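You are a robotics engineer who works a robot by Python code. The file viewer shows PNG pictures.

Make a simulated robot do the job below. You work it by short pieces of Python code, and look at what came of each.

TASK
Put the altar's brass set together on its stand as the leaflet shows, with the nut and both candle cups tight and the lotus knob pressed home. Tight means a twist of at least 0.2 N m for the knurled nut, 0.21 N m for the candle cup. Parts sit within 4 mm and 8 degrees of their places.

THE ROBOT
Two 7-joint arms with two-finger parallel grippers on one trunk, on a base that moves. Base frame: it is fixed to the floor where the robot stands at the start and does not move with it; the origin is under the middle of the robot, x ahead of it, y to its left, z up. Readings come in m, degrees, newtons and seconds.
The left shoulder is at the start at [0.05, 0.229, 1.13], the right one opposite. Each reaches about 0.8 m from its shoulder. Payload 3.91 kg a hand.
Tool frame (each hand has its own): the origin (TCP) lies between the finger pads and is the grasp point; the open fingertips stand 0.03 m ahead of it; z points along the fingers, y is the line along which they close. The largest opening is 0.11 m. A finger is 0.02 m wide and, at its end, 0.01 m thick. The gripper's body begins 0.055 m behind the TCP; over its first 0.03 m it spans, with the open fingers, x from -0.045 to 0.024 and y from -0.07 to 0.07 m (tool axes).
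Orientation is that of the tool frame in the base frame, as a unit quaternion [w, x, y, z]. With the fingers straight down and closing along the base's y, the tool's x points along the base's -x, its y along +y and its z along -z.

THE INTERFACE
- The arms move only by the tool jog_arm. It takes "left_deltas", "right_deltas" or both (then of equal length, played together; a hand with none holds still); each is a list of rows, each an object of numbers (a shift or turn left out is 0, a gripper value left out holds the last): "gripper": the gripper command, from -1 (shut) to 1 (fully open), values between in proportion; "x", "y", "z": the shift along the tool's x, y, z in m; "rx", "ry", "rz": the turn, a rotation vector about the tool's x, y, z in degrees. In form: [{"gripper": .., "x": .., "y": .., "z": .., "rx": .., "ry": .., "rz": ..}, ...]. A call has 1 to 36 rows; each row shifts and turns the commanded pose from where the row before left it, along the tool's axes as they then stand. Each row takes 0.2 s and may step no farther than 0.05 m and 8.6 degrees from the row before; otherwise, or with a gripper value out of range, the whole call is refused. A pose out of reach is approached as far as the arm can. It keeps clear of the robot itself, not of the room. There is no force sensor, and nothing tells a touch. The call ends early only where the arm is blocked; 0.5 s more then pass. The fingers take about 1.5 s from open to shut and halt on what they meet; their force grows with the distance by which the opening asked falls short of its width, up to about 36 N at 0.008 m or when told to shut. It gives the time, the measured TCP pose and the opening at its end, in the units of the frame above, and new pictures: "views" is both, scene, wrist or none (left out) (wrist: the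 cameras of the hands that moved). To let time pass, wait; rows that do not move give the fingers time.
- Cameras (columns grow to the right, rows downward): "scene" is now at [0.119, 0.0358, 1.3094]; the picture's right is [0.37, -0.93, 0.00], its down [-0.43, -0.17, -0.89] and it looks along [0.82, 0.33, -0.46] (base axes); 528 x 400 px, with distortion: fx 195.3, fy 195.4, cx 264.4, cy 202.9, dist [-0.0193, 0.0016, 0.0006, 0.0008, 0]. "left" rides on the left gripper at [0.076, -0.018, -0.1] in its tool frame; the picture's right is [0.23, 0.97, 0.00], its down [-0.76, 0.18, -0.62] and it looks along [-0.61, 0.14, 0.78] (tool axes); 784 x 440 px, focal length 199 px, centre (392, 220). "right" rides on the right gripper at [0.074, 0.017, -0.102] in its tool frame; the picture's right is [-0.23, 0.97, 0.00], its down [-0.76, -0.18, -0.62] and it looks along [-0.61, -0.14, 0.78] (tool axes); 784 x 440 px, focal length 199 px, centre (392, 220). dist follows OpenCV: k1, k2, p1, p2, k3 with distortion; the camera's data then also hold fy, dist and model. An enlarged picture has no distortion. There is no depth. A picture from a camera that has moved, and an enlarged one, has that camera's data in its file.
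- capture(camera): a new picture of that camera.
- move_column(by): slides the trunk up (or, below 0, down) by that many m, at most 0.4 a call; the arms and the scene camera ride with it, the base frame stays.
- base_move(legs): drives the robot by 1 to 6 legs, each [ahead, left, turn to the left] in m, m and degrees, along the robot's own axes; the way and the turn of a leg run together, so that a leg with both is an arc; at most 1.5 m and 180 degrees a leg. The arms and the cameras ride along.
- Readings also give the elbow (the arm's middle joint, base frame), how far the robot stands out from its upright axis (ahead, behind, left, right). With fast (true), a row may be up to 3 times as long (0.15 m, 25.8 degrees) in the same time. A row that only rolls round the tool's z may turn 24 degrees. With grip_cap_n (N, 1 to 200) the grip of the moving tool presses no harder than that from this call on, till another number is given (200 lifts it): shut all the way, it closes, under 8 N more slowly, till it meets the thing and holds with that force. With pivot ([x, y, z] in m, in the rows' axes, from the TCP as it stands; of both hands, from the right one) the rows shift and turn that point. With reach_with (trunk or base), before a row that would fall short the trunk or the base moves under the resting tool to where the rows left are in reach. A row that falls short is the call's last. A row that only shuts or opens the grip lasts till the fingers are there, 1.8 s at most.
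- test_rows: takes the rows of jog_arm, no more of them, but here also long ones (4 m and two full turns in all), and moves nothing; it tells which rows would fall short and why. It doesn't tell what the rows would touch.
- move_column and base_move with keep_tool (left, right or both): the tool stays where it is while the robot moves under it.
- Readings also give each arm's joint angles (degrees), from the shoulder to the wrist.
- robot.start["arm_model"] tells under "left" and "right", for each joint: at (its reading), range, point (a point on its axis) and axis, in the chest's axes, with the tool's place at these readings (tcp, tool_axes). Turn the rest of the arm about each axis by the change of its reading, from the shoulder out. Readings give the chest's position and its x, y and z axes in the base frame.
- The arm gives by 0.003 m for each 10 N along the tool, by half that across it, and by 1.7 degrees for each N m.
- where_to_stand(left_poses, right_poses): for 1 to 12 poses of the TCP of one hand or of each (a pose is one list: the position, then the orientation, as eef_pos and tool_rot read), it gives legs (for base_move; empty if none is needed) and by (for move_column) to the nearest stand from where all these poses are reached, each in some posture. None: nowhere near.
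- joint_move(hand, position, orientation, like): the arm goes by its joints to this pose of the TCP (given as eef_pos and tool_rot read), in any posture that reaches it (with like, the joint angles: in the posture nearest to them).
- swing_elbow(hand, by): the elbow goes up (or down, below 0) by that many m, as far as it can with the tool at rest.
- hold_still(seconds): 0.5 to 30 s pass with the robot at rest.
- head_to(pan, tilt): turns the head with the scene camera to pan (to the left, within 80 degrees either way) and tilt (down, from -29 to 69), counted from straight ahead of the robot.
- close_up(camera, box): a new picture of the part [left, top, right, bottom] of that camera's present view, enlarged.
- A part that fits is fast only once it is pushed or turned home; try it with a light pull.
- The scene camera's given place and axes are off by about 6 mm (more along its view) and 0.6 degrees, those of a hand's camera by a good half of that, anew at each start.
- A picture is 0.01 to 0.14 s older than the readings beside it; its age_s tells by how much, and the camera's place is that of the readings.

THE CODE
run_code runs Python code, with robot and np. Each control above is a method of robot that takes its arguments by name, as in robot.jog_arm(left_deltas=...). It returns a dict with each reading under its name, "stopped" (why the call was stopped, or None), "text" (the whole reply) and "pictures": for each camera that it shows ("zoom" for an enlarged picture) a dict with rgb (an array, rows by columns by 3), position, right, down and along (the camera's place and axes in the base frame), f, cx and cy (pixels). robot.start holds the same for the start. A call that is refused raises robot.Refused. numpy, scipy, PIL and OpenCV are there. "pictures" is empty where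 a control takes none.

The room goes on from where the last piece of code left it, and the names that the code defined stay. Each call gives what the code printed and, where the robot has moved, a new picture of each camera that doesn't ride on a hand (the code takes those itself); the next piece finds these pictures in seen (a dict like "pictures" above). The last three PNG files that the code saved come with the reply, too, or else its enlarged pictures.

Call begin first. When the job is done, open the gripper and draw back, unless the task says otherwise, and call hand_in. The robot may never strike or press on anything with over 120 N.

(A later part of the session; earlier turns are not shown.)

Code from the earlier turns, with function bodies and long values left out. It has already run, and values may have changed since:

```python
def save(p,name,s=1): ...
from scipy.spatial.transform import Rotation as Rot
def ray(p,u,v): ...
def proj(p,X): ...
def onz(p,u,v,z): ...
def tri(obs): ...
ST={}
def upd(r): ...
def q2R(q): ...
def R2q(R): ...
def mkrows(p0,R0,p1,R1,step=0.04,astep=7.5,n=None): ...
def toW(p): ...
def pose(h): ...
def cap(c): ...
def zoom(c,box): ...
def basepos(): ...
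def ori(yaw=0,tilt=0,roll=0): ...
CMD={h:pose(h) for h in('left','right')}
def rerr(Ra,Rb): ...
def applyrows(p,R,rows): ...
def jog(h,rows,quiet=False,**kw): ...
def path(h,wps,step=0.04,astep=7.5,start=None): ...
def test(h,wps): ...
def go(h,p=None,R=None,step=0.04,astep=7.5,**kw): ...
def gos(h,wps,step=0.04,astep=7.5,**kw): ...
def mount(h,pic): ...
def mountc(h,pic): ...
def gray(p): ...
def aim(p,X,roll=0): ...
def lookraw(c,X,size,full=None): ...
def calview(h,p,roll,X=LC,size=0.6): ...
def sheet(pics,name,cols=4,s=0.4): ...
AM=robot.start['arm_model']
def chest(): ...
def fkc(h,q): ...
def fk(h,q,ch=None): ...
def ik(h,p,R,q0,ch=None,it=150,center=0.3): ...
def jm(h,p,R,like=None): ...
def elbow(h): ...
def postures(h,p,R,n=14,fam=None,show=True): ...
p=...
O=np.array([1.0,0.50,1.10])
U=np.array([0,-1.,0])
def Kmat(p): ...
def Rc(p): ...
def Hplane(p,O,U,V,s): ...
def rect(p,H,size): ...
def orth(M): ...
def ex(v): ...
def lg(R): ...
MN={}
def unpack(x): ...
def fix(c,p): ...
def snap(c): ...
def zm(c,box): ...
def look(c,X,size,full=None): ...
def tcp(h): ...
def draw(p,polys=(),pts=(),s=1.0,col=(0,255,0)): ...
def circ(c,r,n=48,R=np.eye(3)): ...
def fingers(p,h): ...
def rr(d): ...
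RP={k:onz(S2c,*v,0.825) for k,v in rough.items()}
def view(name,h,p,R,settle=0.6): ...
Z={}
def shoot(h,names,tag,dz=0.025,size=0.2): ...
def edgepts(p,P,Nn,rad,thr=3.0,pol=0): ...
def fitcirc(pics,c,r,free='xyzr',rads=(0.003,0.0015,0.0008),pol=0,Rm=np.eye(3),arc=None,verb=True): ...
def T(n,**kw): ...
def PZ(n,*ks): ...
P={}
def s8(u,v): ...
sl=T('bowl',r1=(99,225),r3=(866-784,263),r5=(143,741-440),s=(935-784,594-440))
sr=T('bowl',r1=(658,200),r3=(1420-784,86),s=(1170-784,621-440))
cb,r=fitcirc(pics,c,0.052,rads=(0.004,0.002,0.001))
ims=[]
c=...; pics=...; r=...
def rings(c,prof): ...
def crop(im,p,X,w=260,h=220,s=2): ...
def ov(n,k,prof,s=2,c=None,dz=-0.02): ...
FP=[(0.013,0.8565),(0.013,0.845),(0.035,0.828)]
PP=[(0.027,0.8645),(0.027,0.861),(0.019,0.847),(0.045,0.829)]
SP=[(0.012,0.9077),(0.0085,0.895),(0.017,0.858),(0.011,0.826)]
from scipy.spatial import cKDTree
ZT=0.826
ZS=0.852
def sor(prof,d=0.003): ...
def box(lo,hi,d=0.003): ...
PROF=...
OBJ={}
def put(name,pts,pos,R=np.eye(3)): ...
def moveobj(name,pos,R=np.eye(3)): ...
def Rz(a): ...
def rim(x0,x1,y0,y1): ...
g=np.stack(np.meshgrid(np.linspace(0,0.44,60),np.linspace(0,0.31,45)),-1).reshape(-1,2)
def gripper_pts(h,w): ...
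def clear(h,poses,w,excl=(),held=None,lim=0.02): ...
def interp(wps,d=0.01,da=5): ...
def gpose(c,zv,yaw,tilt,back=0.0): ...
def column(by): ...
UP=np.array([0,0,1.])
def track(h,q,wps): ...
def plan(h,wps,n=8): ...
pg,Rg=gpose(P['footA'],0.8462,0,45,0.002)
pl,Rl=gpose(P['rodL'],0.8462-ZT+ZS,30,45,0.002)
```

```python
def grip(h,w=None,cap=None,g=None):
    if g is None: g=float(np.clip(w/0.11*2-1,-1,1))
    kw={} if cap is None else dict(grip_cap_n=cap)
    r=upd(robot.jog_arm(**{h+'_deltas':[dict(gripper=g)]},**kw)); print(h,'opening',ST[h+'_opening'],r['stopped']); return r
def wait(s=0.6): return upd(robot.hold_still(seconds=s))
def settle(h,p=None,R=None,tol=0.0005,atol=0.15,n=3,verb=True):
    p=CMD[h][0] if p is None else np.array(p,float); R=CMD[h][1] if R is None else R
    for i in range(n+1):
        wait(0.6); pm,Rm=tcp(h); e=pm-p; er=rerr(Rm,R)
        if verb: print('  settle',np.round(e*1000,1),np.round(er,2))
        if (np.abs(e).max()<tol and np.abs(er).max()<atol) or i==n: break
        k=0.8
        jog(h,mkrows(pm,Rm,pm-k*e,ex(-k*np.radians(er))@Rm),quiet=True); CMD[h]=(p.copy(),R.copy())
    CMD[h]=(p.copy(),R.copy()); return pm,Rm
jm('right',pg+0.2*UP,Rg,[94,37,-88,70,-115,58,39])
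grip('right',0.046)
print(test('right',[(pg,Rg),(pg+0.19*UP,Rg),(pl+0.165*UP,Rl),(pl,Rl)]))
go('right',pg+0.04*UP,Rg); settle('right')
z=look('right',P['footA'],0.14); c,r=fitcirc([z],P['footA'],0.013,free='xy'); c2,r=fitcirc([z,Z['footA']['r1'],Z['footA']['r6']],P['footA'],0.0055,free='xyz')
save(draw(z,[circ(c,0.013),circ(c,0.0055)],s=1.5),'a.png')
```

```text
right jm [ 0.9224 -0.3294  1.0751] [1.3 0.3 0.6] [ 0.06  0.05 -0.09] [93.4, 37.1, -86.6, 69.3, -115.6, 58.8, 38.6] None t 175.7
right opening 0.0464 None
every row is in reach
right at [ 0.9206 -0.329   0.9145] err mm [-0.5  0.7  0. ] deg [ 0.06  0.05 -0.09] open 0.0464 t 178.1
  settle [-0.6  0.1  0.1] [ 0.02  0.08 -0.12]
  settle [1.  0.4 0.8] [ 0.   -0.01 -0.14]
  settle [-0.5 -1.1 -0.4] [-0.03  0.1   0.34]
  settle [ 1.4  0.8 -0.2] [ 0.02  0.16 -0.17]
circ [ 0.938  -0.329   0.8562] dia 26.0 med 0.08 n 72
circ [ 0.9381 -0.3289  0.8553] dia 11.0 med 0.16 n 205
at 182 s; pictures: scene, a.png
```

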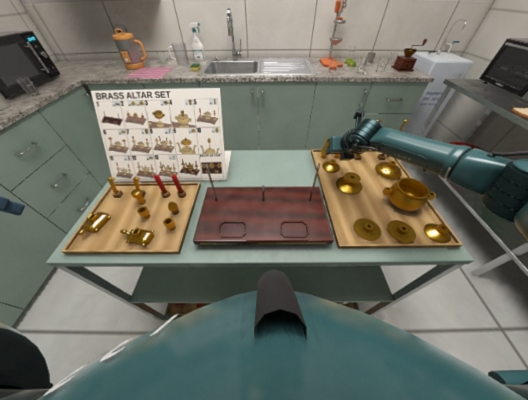

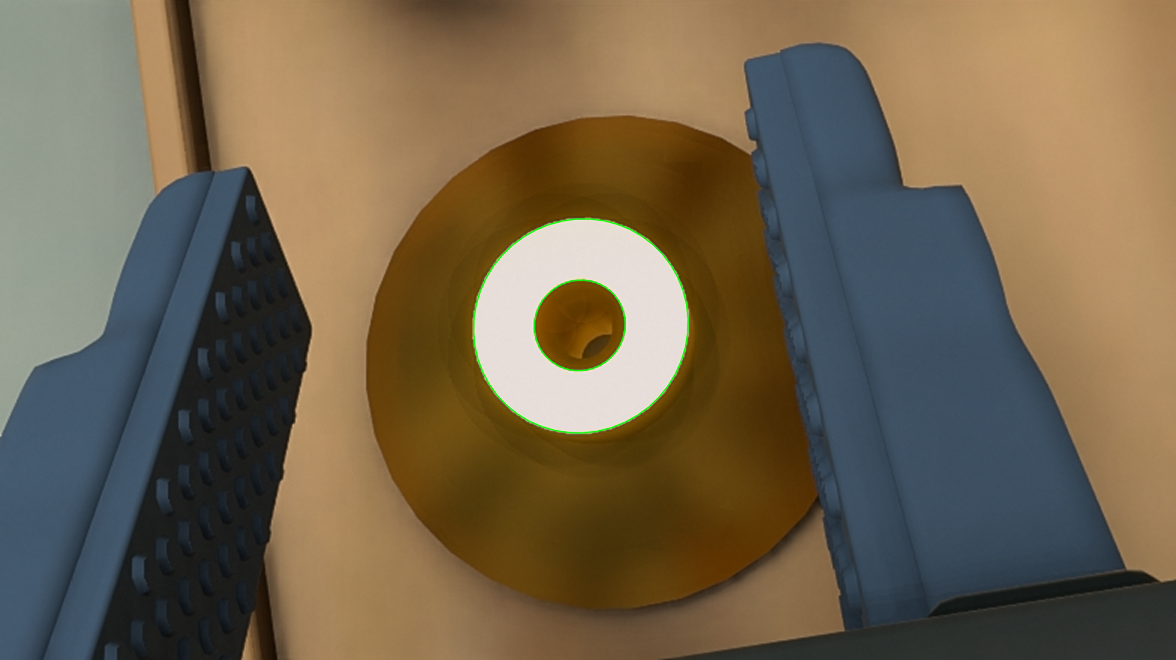

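```python
P['footA']=np.array([0.9380,-0.3291,0.8560])
def meas():
    z=look('right',P['footA'],0.14); c,r=fitcirc([z],P['footA'],0.013,free='xy',verb=False,rads=(0.002,0.001,0.0005))
    t=z['tcp'][0]
    return (t-c)[:2]*1000,(t-CMD['right'][0])*1000,rerr(z['tcp'][1],CMD['right'][1])
p0=CMD['right'][0].copy(); m0=meas()[0]
for d in [(0,0),(0.5,0),(1,0),(1,0.5),(1,1),(0,1),(0,0),(0,0),(-1,-1),(0,0),(5,0),(0,0),(0,5),(0,0)]:
    go('right',p0+np.r_[d,0]/1000,quiet=True); wait(0.6); m=meas(); print(d,np.round(m[0]-m0,2),np.round(m[1],1),np.round(m[2],2))
```

```text
(0, 0) [-0.02 -0.2 ] [ 1.4  0.6 -0.2] [ 0.01  0.16 -0.17]
(0.5, 0) [ 0.   -0.12] [ 0.9  0.7 -0.2] [ 0.02  0.16 -0.17]
(1, 0) [-0.01 -0.08] [ 0.4  0.7 -0.2] [ 0.02  0.16 -0.17]
(1, 0.5) [-0.   -0.12] [ 0.4  0.2 -0.2] [ 0.02  0.16 -0.17]
(1, 1) [0.99 1.01] [ 1.4 -0.3 -0.2] [-0.02  0.11 -0.13]
(0, 1) [-0.02  0.92] [ 1.3 -0.3 -0.7] [ 0.01  0.07 -0.16]
(0, 0) [ 0.11 -0.02] [ 1.1 -0.4 -1.3] [-0.05  0.09 -0.16]
(0, 0) [ 0.13 -0.01] [ 1.1 -0.4 -1.2] [-0.05  0.09 -0.15]
(-1, -1) [-1.05 -1.26] [ 0.6  0.7 -0.4] [-0.01  0.14 -0.2 ]
(0, 0) [-0.03 -0.05] [ 1.2  0.  -0.4] [-0.03  0.13 -0.17]
(5, 0) [5.07 0.36] [ 0.6  0.5 -0.2] [-0.08  0.08 -0.14]
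(0, 0) [-0.15 -0.45] [ 0.4 -0.4 -0.6] [-0.06  0.14 -0.23]
(0, 5) [-0.2   4.75] [ 1.  -0.3 -1. ] [-0.03  0.08 -0.13]
(0, 0) [-0.35  0.12] [-0.2  0.  -0.3] [-0.01  0.13 -0.19]
at 197 s; pictures: scene, 511_zoom.png, 515_zoom.png, 519_zoom.png
```

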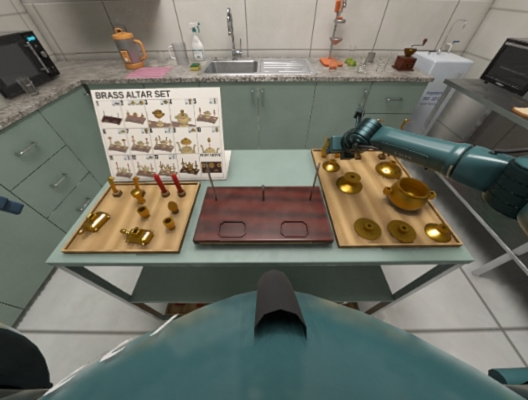

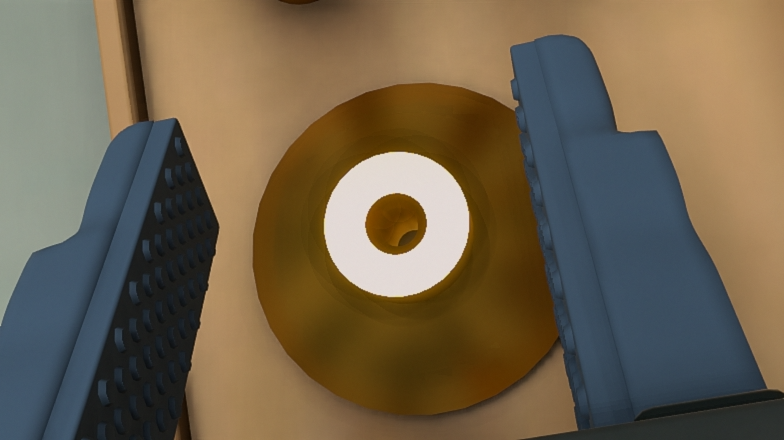

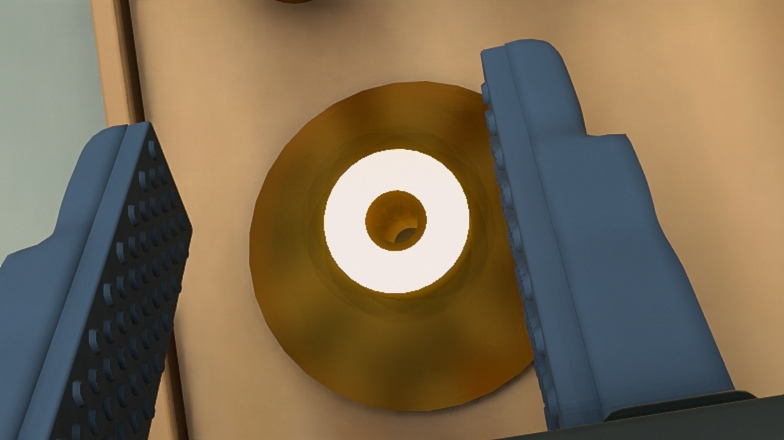

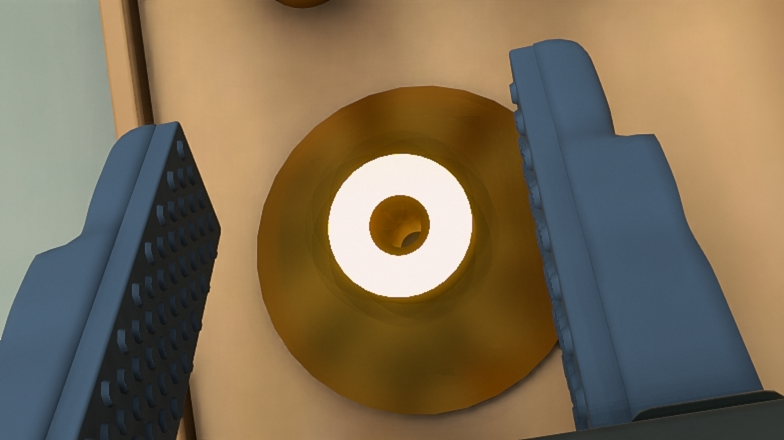

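```python
def here(h,n=3,d=np.array([0,0,0.003]),verb=True):
    p0,R0=CMD[h]; ps=[];rs=[]
    for i in range(n):
        gos(h,[(p0+d,R0),(p0+d,R0),(p0,R0)],quiet=True); wait(0.6); pm,Rm=tcp(h); ps.append(pm); rs.append(lg(Rm@R0.T))
    pm=np.mean(ps,0); Rm=ex(np.mean(rs,0))@R0
    if verb: print('  bias',np.round((pm-p0)*1000,1),np.round(rerr(Rm,R0),2),'sd',np.round(np.std(ps,0)*1000,1))
    CMD[h]=(pm,Rm); return pm,Rm
def atcmd(p):
    p=dict(p); p['position']=p['position']+p['cmd'][0]-p['tcp'][0]; p['tcp']=(p['cmd'][0],p['tcp'][1]); return p
def lookc(h,X,size): return atcmd(look(h,X,size))
def fine(h,p,R=None,d=np.array([0,0,0.003]),**kw):
    R=CMD[h][1] if R is None else R
    r=gos(h,[(np.array(p)+d,R),(np.array(p)+d,R),(p,R)],**kw); wait(0.6); return r
here('right')
z=lookc('right',P['footA'],0.14); c,r=fitcirc([z],P['footA'],0.013,free='xy'); fitcirc([z],P['footA'],0.013,free='xyz')
pg,Rg=gpose(c,0.8462,0,45,0.002)
go('right',pg,Rg,step=0.012); wait()
z=lookc('right',c,0.12); c1,r=fitcirc([z],c,0.013,free='xy')
im1=draw(z,[circ(c1,0.013)])
grip('right',g=-1,cap=20); wait(0.5)
z=lookc('right',c,0.12); c2,r=fitcirc([z],c,0.013,free='xy')
im2=draw(z,[circ(c2,0.013)]); sc=look('scene',c,0.15)
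sheet([im1,im2,sc],'a.png',cols=2,s=1)
```

```text
bias [ 0.7  0.5 -0.5] [-0.    0.12 -0.16] sd [0.5 0.2 0.2]
circ [ 0.9372 -0.3294  0.856 ] dia 26.0 med 0.11 n 72
circ [ 0.9369 -0.3296  0.8576] dia 26.0 med 0.02 n 72
right at [ 0.9215 -0.3295  0.874 ] err mm [ 0.4 -0.1 -0.5] deg [ 0.09 -0.31  0.3 ] open 0.0464 t 202.4
circ [ 0.9379 -0.3282  0.856 ] dia 26.0 med 0.14 n 72
right opening 0.0255 None
circ [ 0.9378 -0.3288  0.856 ] dia 26.0 med 0.12 n 67
at 205 s; pictures: scene, a.png
```

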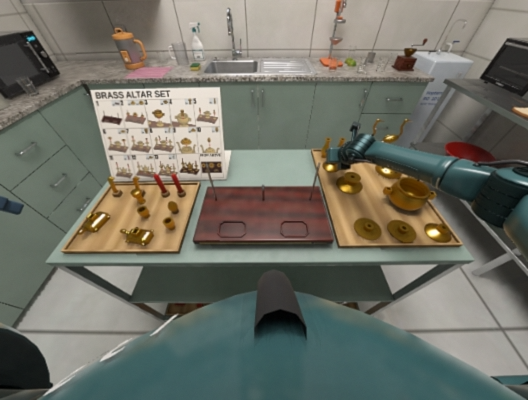

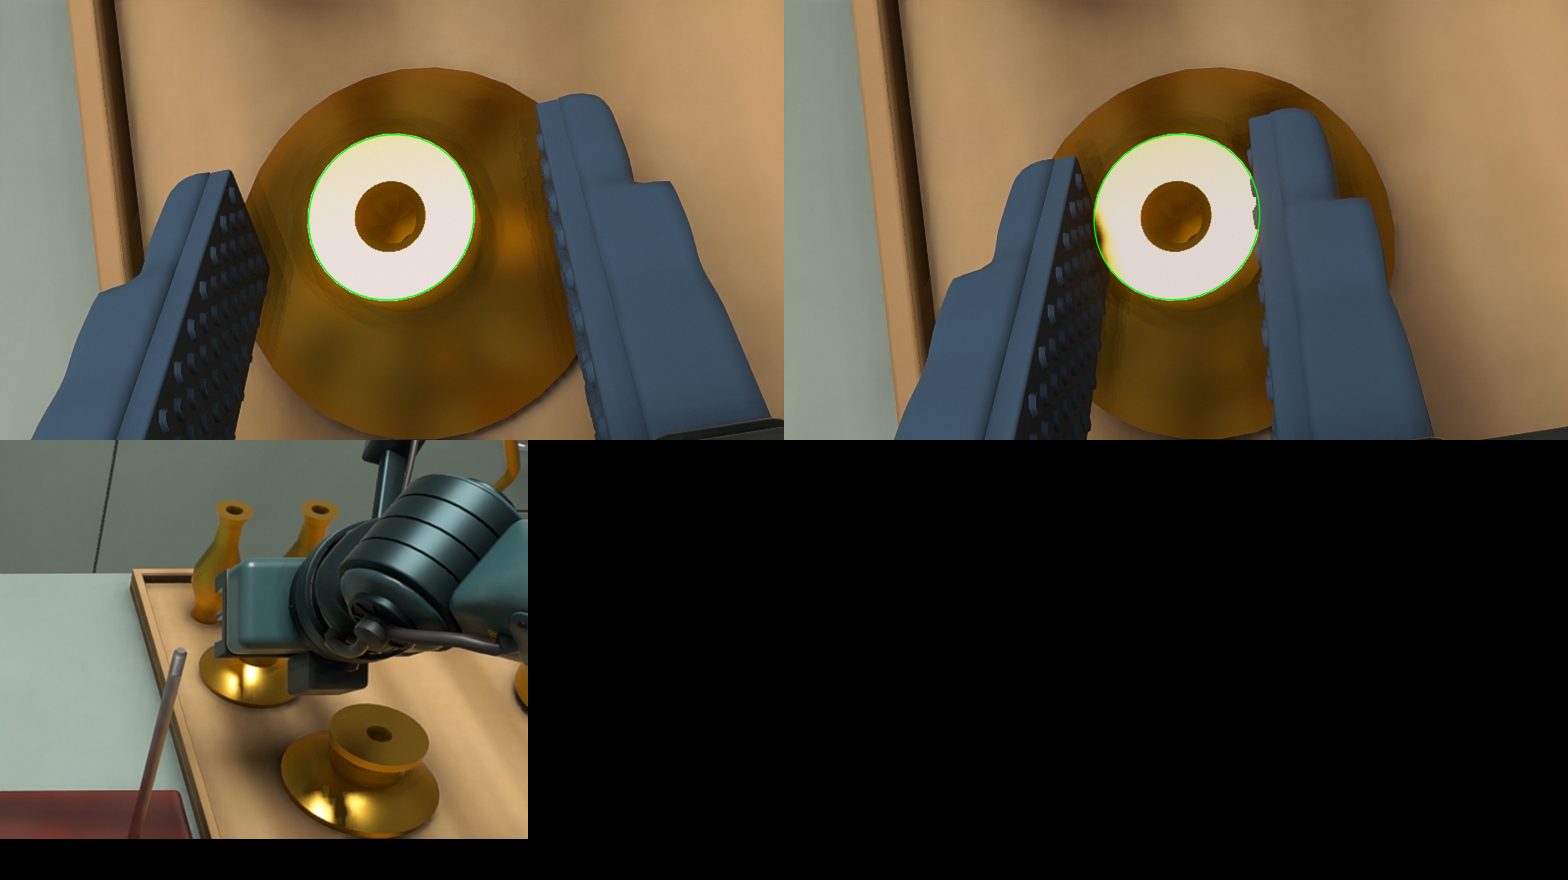

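```python
H={}
def heldfit(h,c0,r,ax,free='xyz',size=0.12,rads=(0.002,0.001,0.0005),pol=0):
    """circle centre of the held part in the tool frame; c0, ax in the tool frame"""
    t,R=tcp(h); z=look(h,t+R@c0,size); t,R=z['tcp']; a=R@ax
    Rm=Rot.align_vectors([a],[UP])[0].as_matrix()
    c,rr=fitcirc([z],t+R@c0,r,free=free,rads=rads,Rm=Rm,verb=False,pol=pol)
    ct=R.T@(c-t); print('  held',np.round(ct*1000,2),'dia',round(rr*2000,2),'moved',np.round(R@(ct-c0)*1000,2))
    return ct,draw(z,[circ(c,rr,48,Rm)])
t,R=tcp('right'); ax=R.T@UP
ct,im=heldfit('right',R.T@(c2-t),0.013,ax)
print('top z',(t+R@ct)[2])
go('right',pg+0.03*UP,step=0.008); wait()
ct2,im=heldfit('right',ct,0.013,ax)
go('right',pg+0.2*UP,step=0.025); wait()
ct2,im2=heldfit('right',ct,0.013,ax)
sheet([im,im2],'a.png',cols=2,s=1)
```

```text
held [-0.67 -0.32 23.75] dia 26.0 moved [-0.08 -0.85  0.81]
top z 0.8568088197673098
right at [ 0.9207 -0.3291  0.9039] err mm [-0.4  0.4 -0.6] deg [ 0.06 -0.05  0.15] open 0.0255 t 206.0
  held [-0.68 -0.33 23.79] dia 26.0 moved [ 0.02  0.01 -0.04]
right at [ 0.9205 -0.3294  1.0748] err mm [-0.6  0.   0.3] deg [ 0.06 -0.05  0.15] open 0.0255 t 208.5
  held [-0.67 -0.34 23.78] dia 26.0 moved [ 0.02  0.01 -0.02]
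at 209 s; pictures: scene, a.png
```

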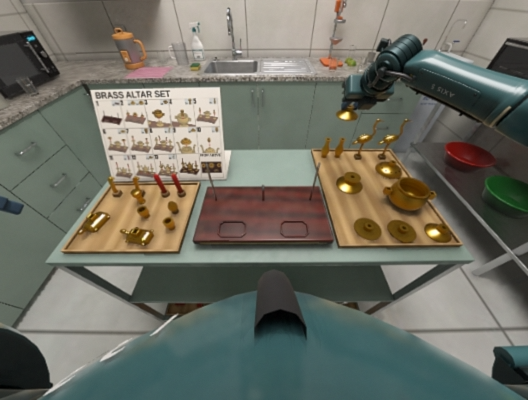

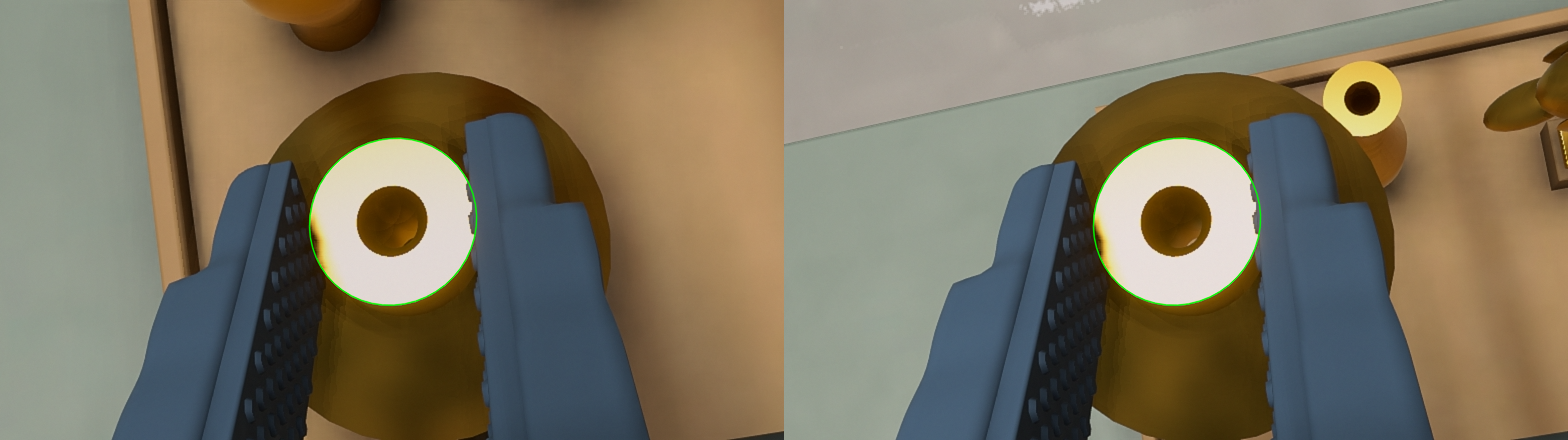

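```python
def tool_for(ct,X,R): return np.array(X,float)-R@ct
def alignR(R,ax): return Rot.align_vectors([UP],[R@ax])[0].as_matrix()@R
H['right']=dict(ct=ct2,ax=ax,hgt=0.0305)
Rl=alignR(ori(30,45),ax)
dirb=np.array([np.cos(np.radians(30)),np.sin(np.radians(30)),0])
ptop=P['rodL']+[0,0,0.0305+0.012]
gos('right',[(tool_for(ct2,[0.78,-0.12,1.075],Rl),ori(15,45)),(tool_for(ct2,ptop-0.05*dirb+[0,0,0.03],Rl),Rl)],step=0.025,astep=4)
po,Ro=np.array([0.70,0.29,1.0]),ori(-75,88)
res=plan('left',[(po+0.12*UP,Ro),(po,Ro)])
print(clear('left',[(po,Ro)],0.0,lim=0.05))
```

```text
right at [0.6843 0.0472 1.0831] err mm [-1.  -1.5  0.5] deg [-0.18  0.    0.13] open 0.0255 t 213.3
margin 38 [ 56.  75. -53.  78. -12.  75. -87.] -> [  45.   70.  -56.   71.  -10.   77. -103.] elbow z 1.08
margin 32 [ 34.  63. -13.  78. -33.  81. -72.] -> [ 25.  58. -17.  71. -33.  83. -89.] elbow z 1.01
margin 21 [ 32.  48.   7.  78. 128. -91. 119.] -> [ 23.  43.   7.  71. 125. -94. 102.] elbow z 0.96
{}
at 213 s; pictures: scene
```

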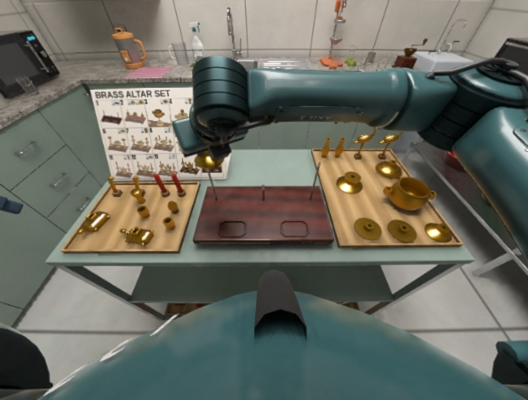

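```python
p1,R1_=np.array([0.62,0.38,1.14]),ori(-60,80)
q=ik('left',p1,R1_,[56,75,-53,78,-12,75,-87])[0]
jm('left',p1,R1_,q); grip('left',0.01)
gos('left',[(po+0.1*UP,Ro),(po,Ro)])
here('right')
a=lookc('right',P['rodL'],0.05); b=look('left',P['rodL']+[0,0,0.02],0.16); s=look('scene',P['rodL'],0.1)
ZR=[a]
sheet([draw(x,[circ(P['rodL'],0.003)]) for x in(a,b,s)],'a.png',cols=2,s=1)
```

```text
left jm [0.6206 0.379  1.1394] [ 0.6 -1.  -0.6] [-0.05 -0.03  0.13] [48.1, 102.3, -54.7, 88.8, -0.2, 70.5, -92.6] None t 215.5
left opening 0.0103 None
left at [0.7003 0.2906 1.    ] err mm [0.3 0.6 0. ] deg [ 0.02 -0.09 -0.12] open 0.0103 t 219.4
  bias [-1.6 -1.1 -0.4] [-0.18 -0.03  0.04] sd [0.3 0.6 0.2]
at 224 s; pictures: scene, a.png
```

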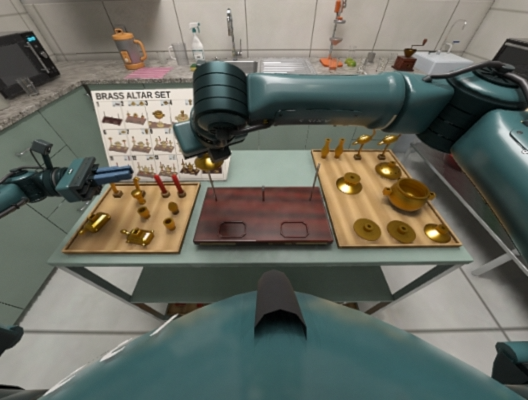

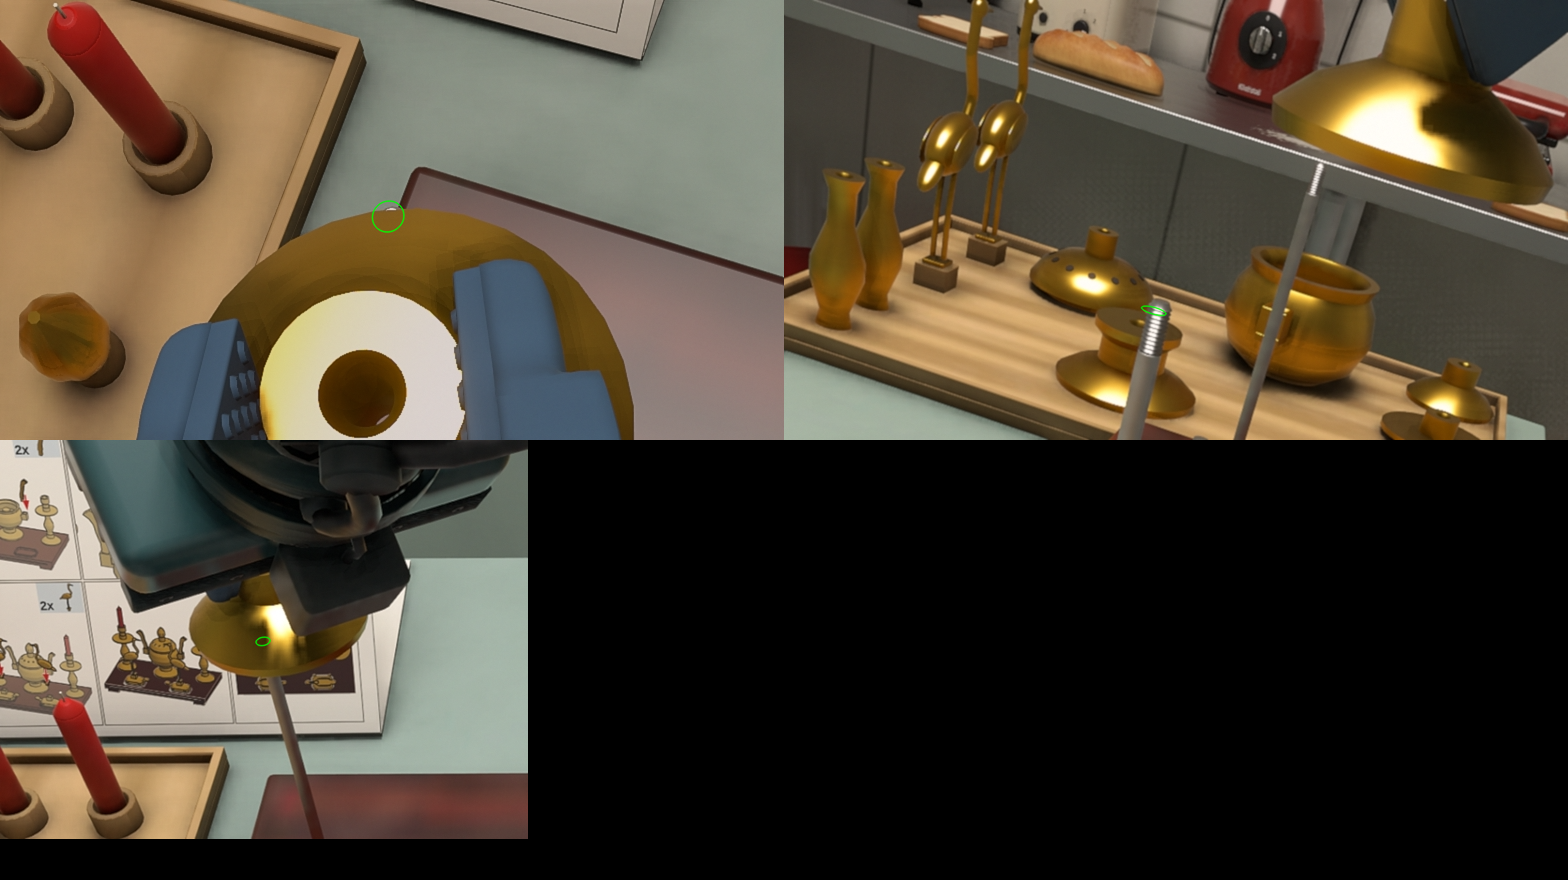

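```python
side=np.array([-dirb[1],dirb[0],0])
ZR=[]
for off in (-0.062*dirb+0.005*UP, -0.045*dirb-0.04*side+0.005*UP, -0.045*dirb+0.04*side+0.005*UP):
    go('right',tool_for(ct2,ptop+off,Rl),Rl,step=0.02); wait(); ZR.append(lookc('right',P['rodL'],0.05))
b=look('left',P['rodL'],0.05)
go('right',tool_for(ct2,ptop+[0,0.02,0.11],Rl),Rl,step=0.02); wait()
u=look('left',ptop+[0,0.02,0.08],0.1)
sheet([draw(x,[circ(P['rodL'],0.003)]) for x in ZR+[b]]+[u],'a.png',cols=2,s=1)
```

```text
right at [0.676  0.043  1.0565] err mm [ 1.   0.3 -1.1] deg [ 0.31 -0.2   0.2 ] open 0.0255 t 224.7
right at [0.7087 0.0168 1.0583] err mm [-0.9  0.2  0.7] deg [ 0.45 -0.03  0.12] open 0.0255 t 226.4
right at [0.6688 0.086  1.058 ] err mm [-0.8  0.1  0.4] deg [ 0.35 -0.15  0.06] open 0.0255 t 228.1
right at [0.7308 0.0919 1.163 ] err mm [ 2.1 -1.8  0.4] deg [ 0.28 -0.41  0.03] open 0.0255 t 230.6
at 231 s; pictures: scene, a.png
```

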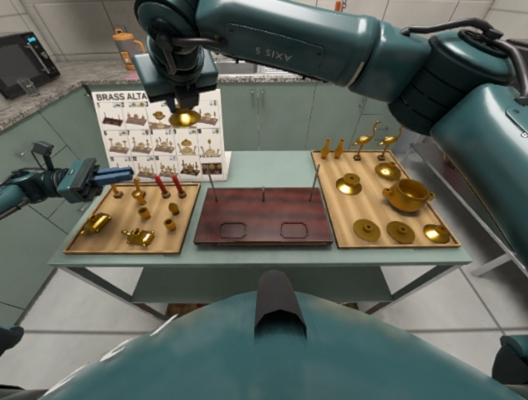

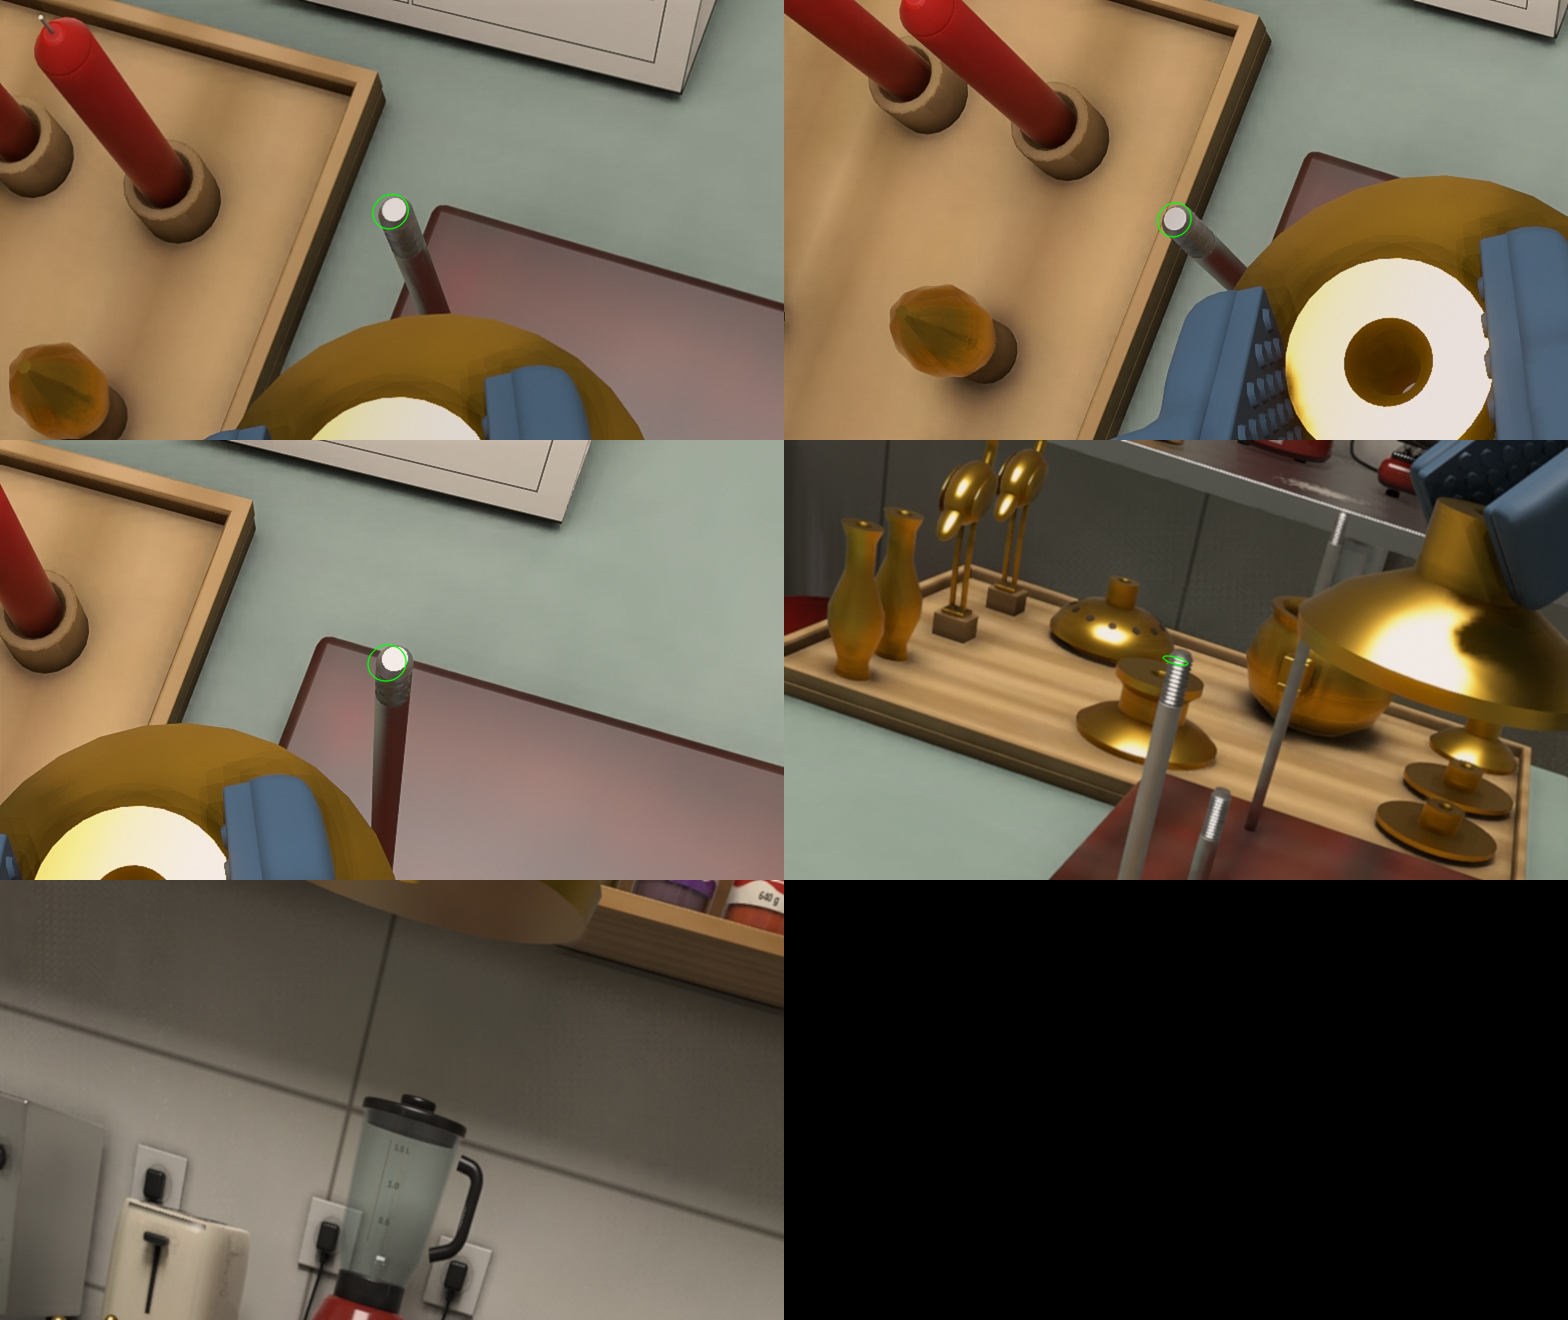

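```python
c=tri([(ZR[0],394,209),(ZR[1],1175-784,218),(ZR[2],394,659-440),(b,1182-784,652-440)]); print(c)
for z in ZR: fitcirc([z],c[0],0.002,free='xy',rads=(0.0015,0.0006),pol=-1)
cr,r=fitcirc(ZR,c[0],0.002,free='xyr',rads=(0.0015,0.0006),pol=-1)
P['rodL']=cr
ptop=P['rodL']+[0,0,0.0305+0.006]
go('right',tool_for(ct2,ptop+0.02*UP,Rl),Rl,step=0.02); go('right',tool_for(ct2,ptop,Rl),Rl,step=0.01)
here('right',4)
def showheld(h,obs,prof,tgt,size=0.1,s=1):
    t,R=tcp(h); ims=[]; ct=H[h]['ct']; a=R@H[h]['ax']; Rm=Rot.align_vectors([a],[UP])[0].as_matrix(); top=t+R@ct
    for c in obs:
        z=look(c,tgt,size); ims.append(draw(z,[circ(top-a*d,r,48,Rm) for r,d in prof]+[(np.array([tgt-0.1*UP,tgt+0.05*UP]),(255,0,255))],s=s))
    print('  top',top,'off',np.round((top-tgt)*1000,1),'tilt',np.round(np.degrees(a[:2]),2))
    return ims
FPr=[(0.013,0),(0.035,0.027),(0.035,0.0305)]
sheet(showheld('right',['left','scene'],FPr,P['rodL']),'a.png',cols=2,s=1.3)
```

```text
(array([0.7423, 0.081 , 0.9951]), array([0.0001, 0.0002, 0.0003, 0.0005]))
circ [0.7422 0.0809 0.9951] dia 4.0 med 0.02 n 72
circ [0.7423 0.081  0.9951] dia 4.0 med 0.02 n 72
circ [0.7427 0.0809 0.9951] dia 4.0 med 0.03 n 72
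circ [0.7424 0.081  0.9951] dia 4.0 med 0.08 n 216
right at [0.7284 0.0744 1.0681] err mm [ 0.1  2.  -0.7] deg [ 0.28 -0.41  0.03] open 0.0255 t 232.5
right at [0.729 0.073 1.048] err mm [ 0.7  0.5 -0.8] deg [ 0.27 -0.31  0.05] open 0.0255 t 233.4
  bias [0.6 0.6 0.2] [ 0.24 -0.38  0.02] sd [0.5 0.3 0.3]
  top [0.7432 0.0815 1.0323] off [ 0.9  0.5 37.2] tilt [-0.37 -0.28]
at 240 s; pictures: scene
```

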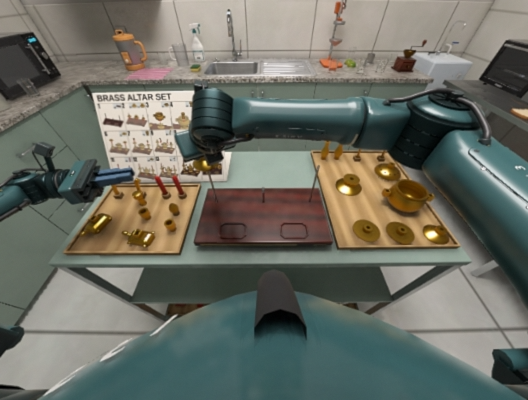

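```python
fine('right',tool_for(ct2,ptop,Rl),Rl)
here('right',3)
sheet(showheld('right',['left','scene'],FPr,P['rodL']),'v1.png',cols=2,s=1.3)
import os; print(os.getcwd(),[f for f in os.listdir('.') if 'zoom' not in f])
```

```text
right at [0.7283 0.0732 1.0477] err mm [ 0.   0.7 -1.1] deg [0.21 0.2  0.03] open 0.0255 t 240.5
  bias [-0.2  0.2 -0.3] [0.19 0.18 0.04] sd [0.4 0.1 0.3]
  top [0.7421 0.0814 1.031 ] off [-0.3  0.4 35.9] tilt [ 0.18 -0.17]
/workdir/runs/start0 ['now.json', '.link', '.new', 'a.png', '.mark', 'v1.png', 'c.png', '.shown', 'printed.txt', 'pics', 'b.png']
at 246 s; pictures: scene
```

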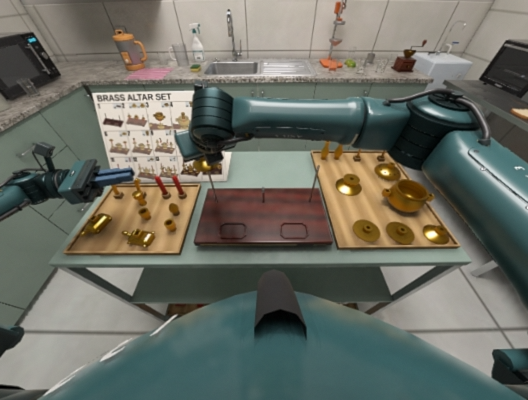

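View /workdir/runs/start0/v1.png

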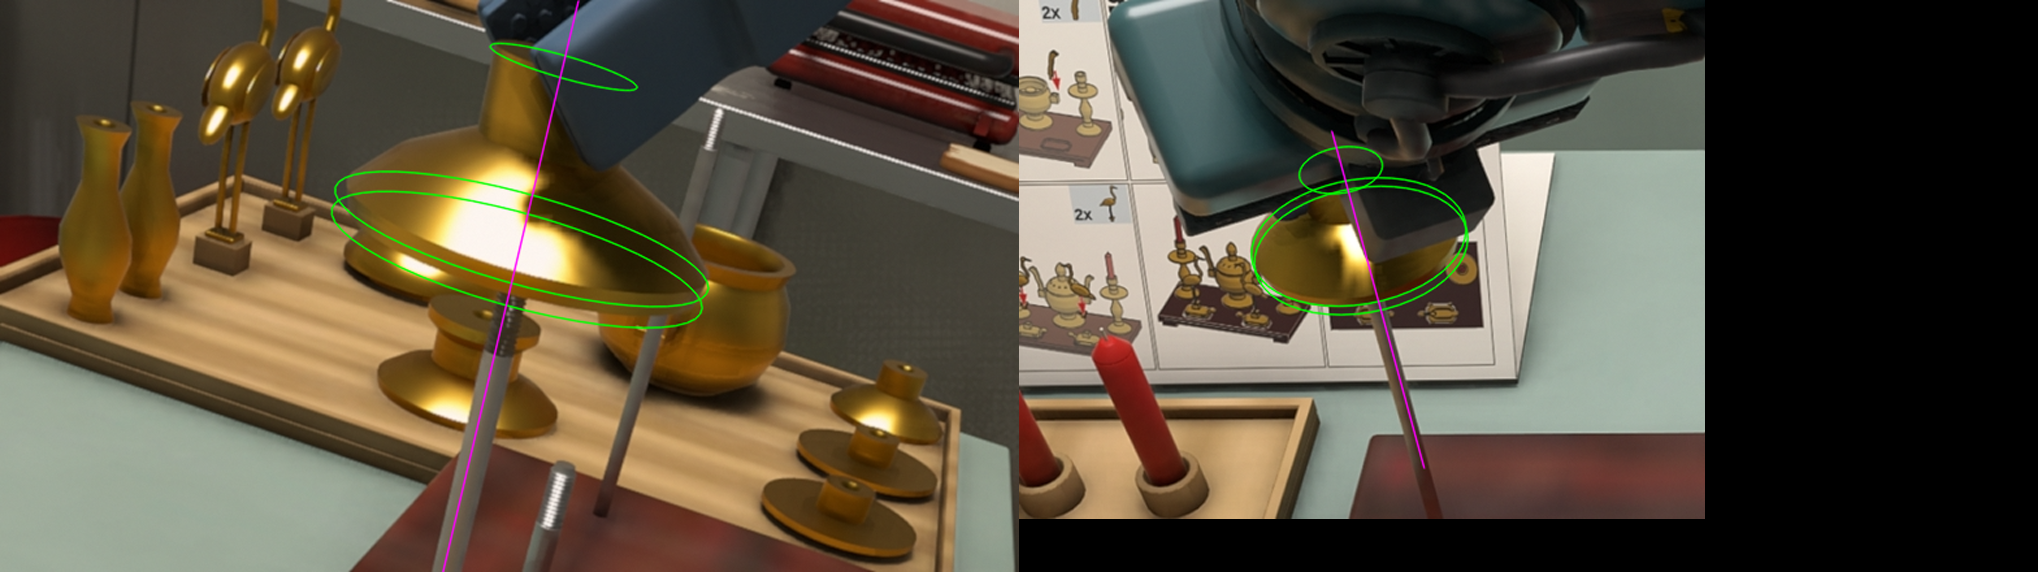

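```python
def lower(h,X,R,zs,r,step=0.005,tol=0.0012,size=0.12):
    ct=H[h]['ct']; ims=[]
    for z in zs:
        go(h,tool_for(ct,[X[0],X[1],z],R),R,step=step); wait(0.5)
        c,im=heldfit(h,ct,r,H[h]['ax'],size=size); ims.append(im)
        t,Rm=tcp(h); print('  top',t+Rm@c,'off',np.round((t+Rm@c-[X[0],X[1],z])*1000,1))
        if np.linalg.norm(c-ct)>tol or (t+Rm@ct)[2]-z>0.0025: print('  halted'); break
    return ims
zt=P['rodL'][2]+0.0305
ims=lower('right',P['rodL'],Rl,[zt-0.004,zt-0.015,zt-0.04,zt-0.09,ZS+0.0305+0.005],0.013)
sheet(ims[-2:]+[look('left',[0.742,0.081,0.87],0.15),look('scene',[0.742,0.081,0.87],0.15)],'a.png',cols=2,s=1)
```

```text
right at [0.7279 0.0732 1.0393] err mm [-0.4  0.8  0.5] deg [-0.31  0.25  0.08] open 0.0255 t 246.6
  held [-0.68 -0.33 23.8 ] dia 26.0 moved [ 0.    0.   -0.02]
  top [0.742  0.0821 1.0213] off [-0.4  1.1 -0.3]
right at [0.7273 0.0727 1.0285] err mm [-1.   0.2  0.7] deg [-0.25  0.25  0.22] open 0.0255 t 248.2
  held [-0.69 -0.34 23.81] dia 26.0 moved [ 0.01  0.01 -0.04]
  top [0.7427 0.0806 1.0105] off [ 0.3 -0.4 -0.1]
right at [0.7295 0.0734 1.003 ] err mm [1.2 0.9 0.2] deg [-0.42  0.23  0.04] open 0.0255 t 249.9
  held [-0.69 -0.34 23.81] dia 26.0 moved [ 0.01  0.   -0.03]
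  top [0.7427 0.0827 0.9861] off [0.3 1.7 0.5]
right at [0.7302 0.0731 0.9547] err mm [1.9 0.6 1.9] deg [-0.42  0.23  0.04] open 0.0255 t 252.7
  held [-0.69 -0.34 23.82] dia 26.0 moved [ 0.01  0.01 -0.05]
  top [0.7434 0.0815 0.9367] off [1.1 0.5 1.2]
right at [0.7281 0.0723 0.9066] err mm [-0.3 -0.2  1.9] deg [-0.31  0.25  0.08] open 0.0255 t 255.6
  held [-0.68 -0.34 23.8 ] dia 26.0 moved [ 0.    0.01 -0.02]
  top [0.7422 0.0809 0.8884] off [-0.2 -0.   0.9]
at 256 s; pictures: scene, a.png
```

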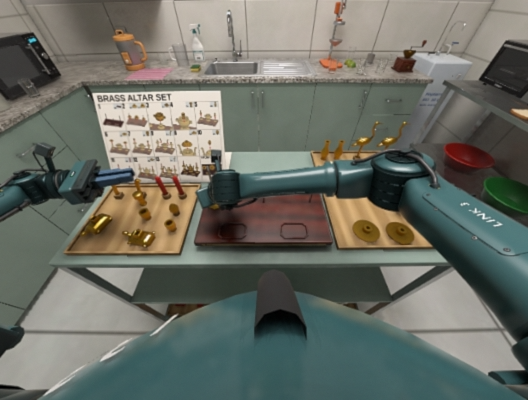

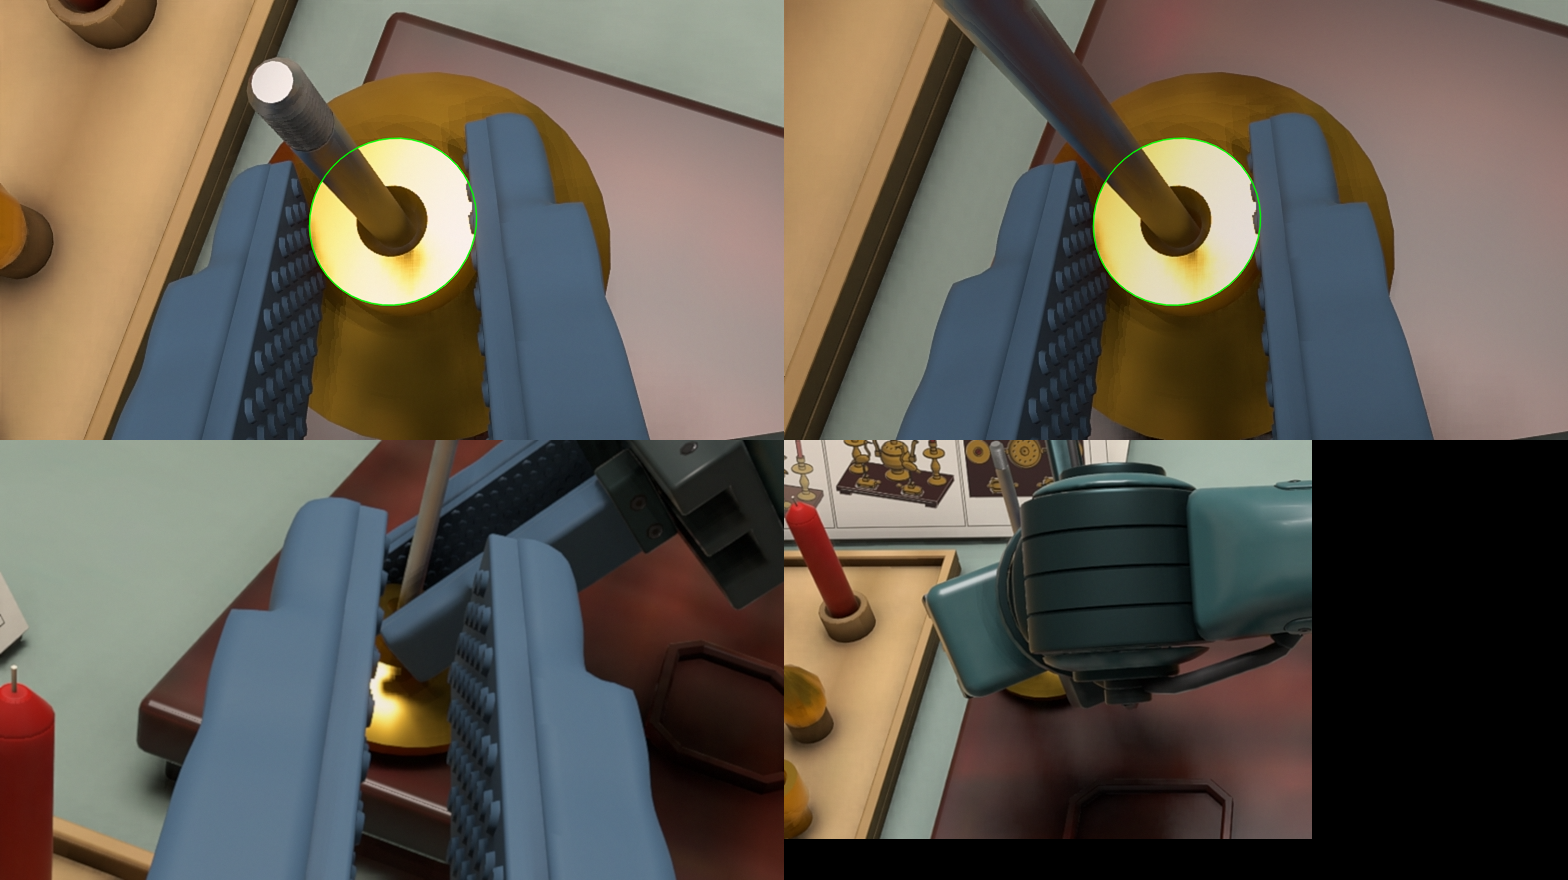

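```python
ims=lower('right',P['rodL'],Rl,[ZS+0.0305+0.001,ZS+0.0305-0.002],0.013,step=0.002)
grip('right',0.046); wait(0.4)
c,im=heldfit('right',H['right']['ct'],0.013,H['right']['ax']); t,R=tcp('right'); print('top',t+R@c)
p,R=CMD['right']
gos('right',[(p-0.05*R[:,2],R),(p-0.05*R[:,2]+0.14*UP,R)],step=0.02)
moveobj('footA',[P['rodL'][0],P['rodL'][1],ZS])
wait()
z=look('right',[0.742,0.081,0.88],0.15); s=look('scene',[0.742,0.081,0.88],0.15); l=look('left',[0.742,0.081,0.88],0.15)
c,r=fitcirc([z,s],[0.7424,0.081,0.882],0.013,free='xyz')
sheet([im,z,s,l],'a.png',cols=2,s=1)
```

```text
right at [0.7299 0.0721 0.9017] err mm [ 1.6 -0.4  1. ] deg [-0.26  0.36  0.24] open 0.0255 t 257.0
  held [-0.68 -0.35 23.81] dia 26.0 moved [ 0.    0.02 -0.03]
  top [0.7439 0.0803 0.8841] off [ 1.6 -0.7  0.6]
right at [0.7282 0.0723 0.8992] err mm [-0.1 -0.2  1.5] deg [-0.07  0.02  0.17] open 0.0255 t 258.0
  held [-0.68 -0.34 23.79] dia 26.0 moved [-0.    0.01 -0.02]
  top [0.7429 0.0807 0.8824] off [ 0.6 -0.3  1.9]
right opening 0.0454 None
Traceback (most recent call last):
  File "code43", line 2, in <module>
    grip('right',0.046); wait(0.4)
                         ~~~~^^^^^
  File "code33", line 5, in wait
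    def wait(s=0.6): return upd(robot.hold_still(seconds=s))
                                ~~~~~~~~~~~~~~~~^^^^^^^^^^^
Refused: 0.4 is not a number from 0.5 to 30
at 259 s; pictures: scene, 674_zoom.png, 680_zoom.png
```

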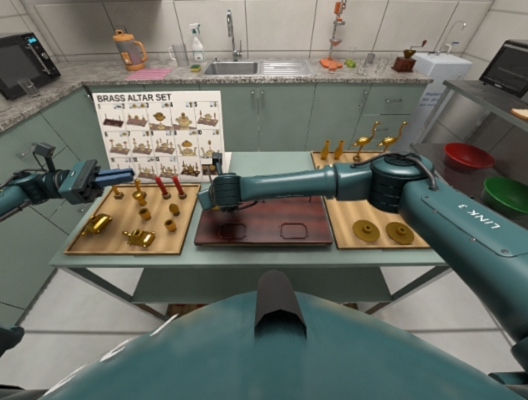

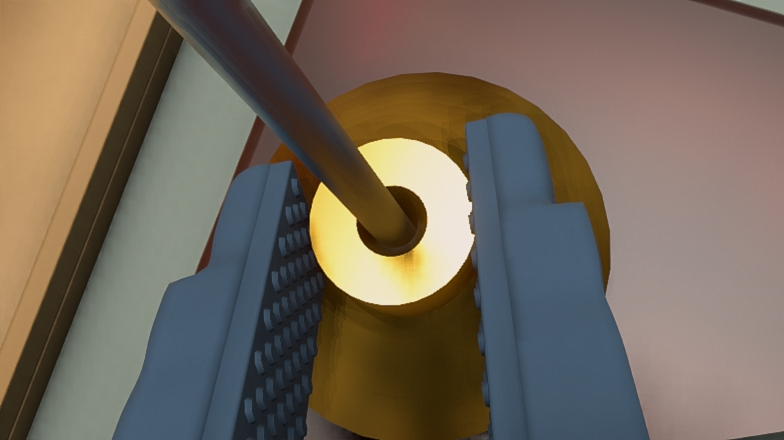

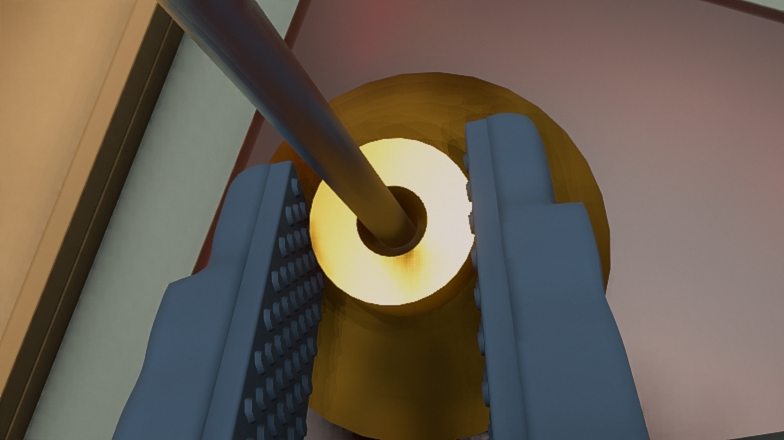

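```python
def wait(s=0.6): return upd(robot.hold_still(seconds=max(0.5,s)))
wait()
c,im=heldfit('right',H['right']['ct'],0.013,H['right']['ax']); t,R=tcp('right'); print('top',t+R@c)
p,R=CMD['right']
gos('right',[(p-0.05*R[:,2],R),(p-0.05*R[:,2]+0.14*UP,R)],step=0.02)
moveobj('footA',[P['rodL'][0],P['rodL'][1],ZS])
wait()
z=look('right',[0.742,0.081,0.88],0.15); s=look('scene',[0.742,0.081,0.88],0.15); l=look('left',[0.742,0.081,0.88],0.15)
c,r=fitcirc([z,s],[0.7424,0.081,0.882],0.013,free='xyz')
sheet([im,z,s,l],'a.png',cols=2,s=1)
```

```text
held [ 0.28 -0.76 22.92] dia 26.0 moved [-0.16  0.4   1.28]
top [0.7429 0.082  0.8828]
right at [0.7006 0.0538 1.0738] err mm [ 2.9 -0.9  0.8] deg [-0.09  0.12  0.19] open 0.0454 t 262.5
circ [0.7422 0.0804 0.8839] dia 26.0 med 0.11 n 131
at 263 s; pictures: scene, a.png
```

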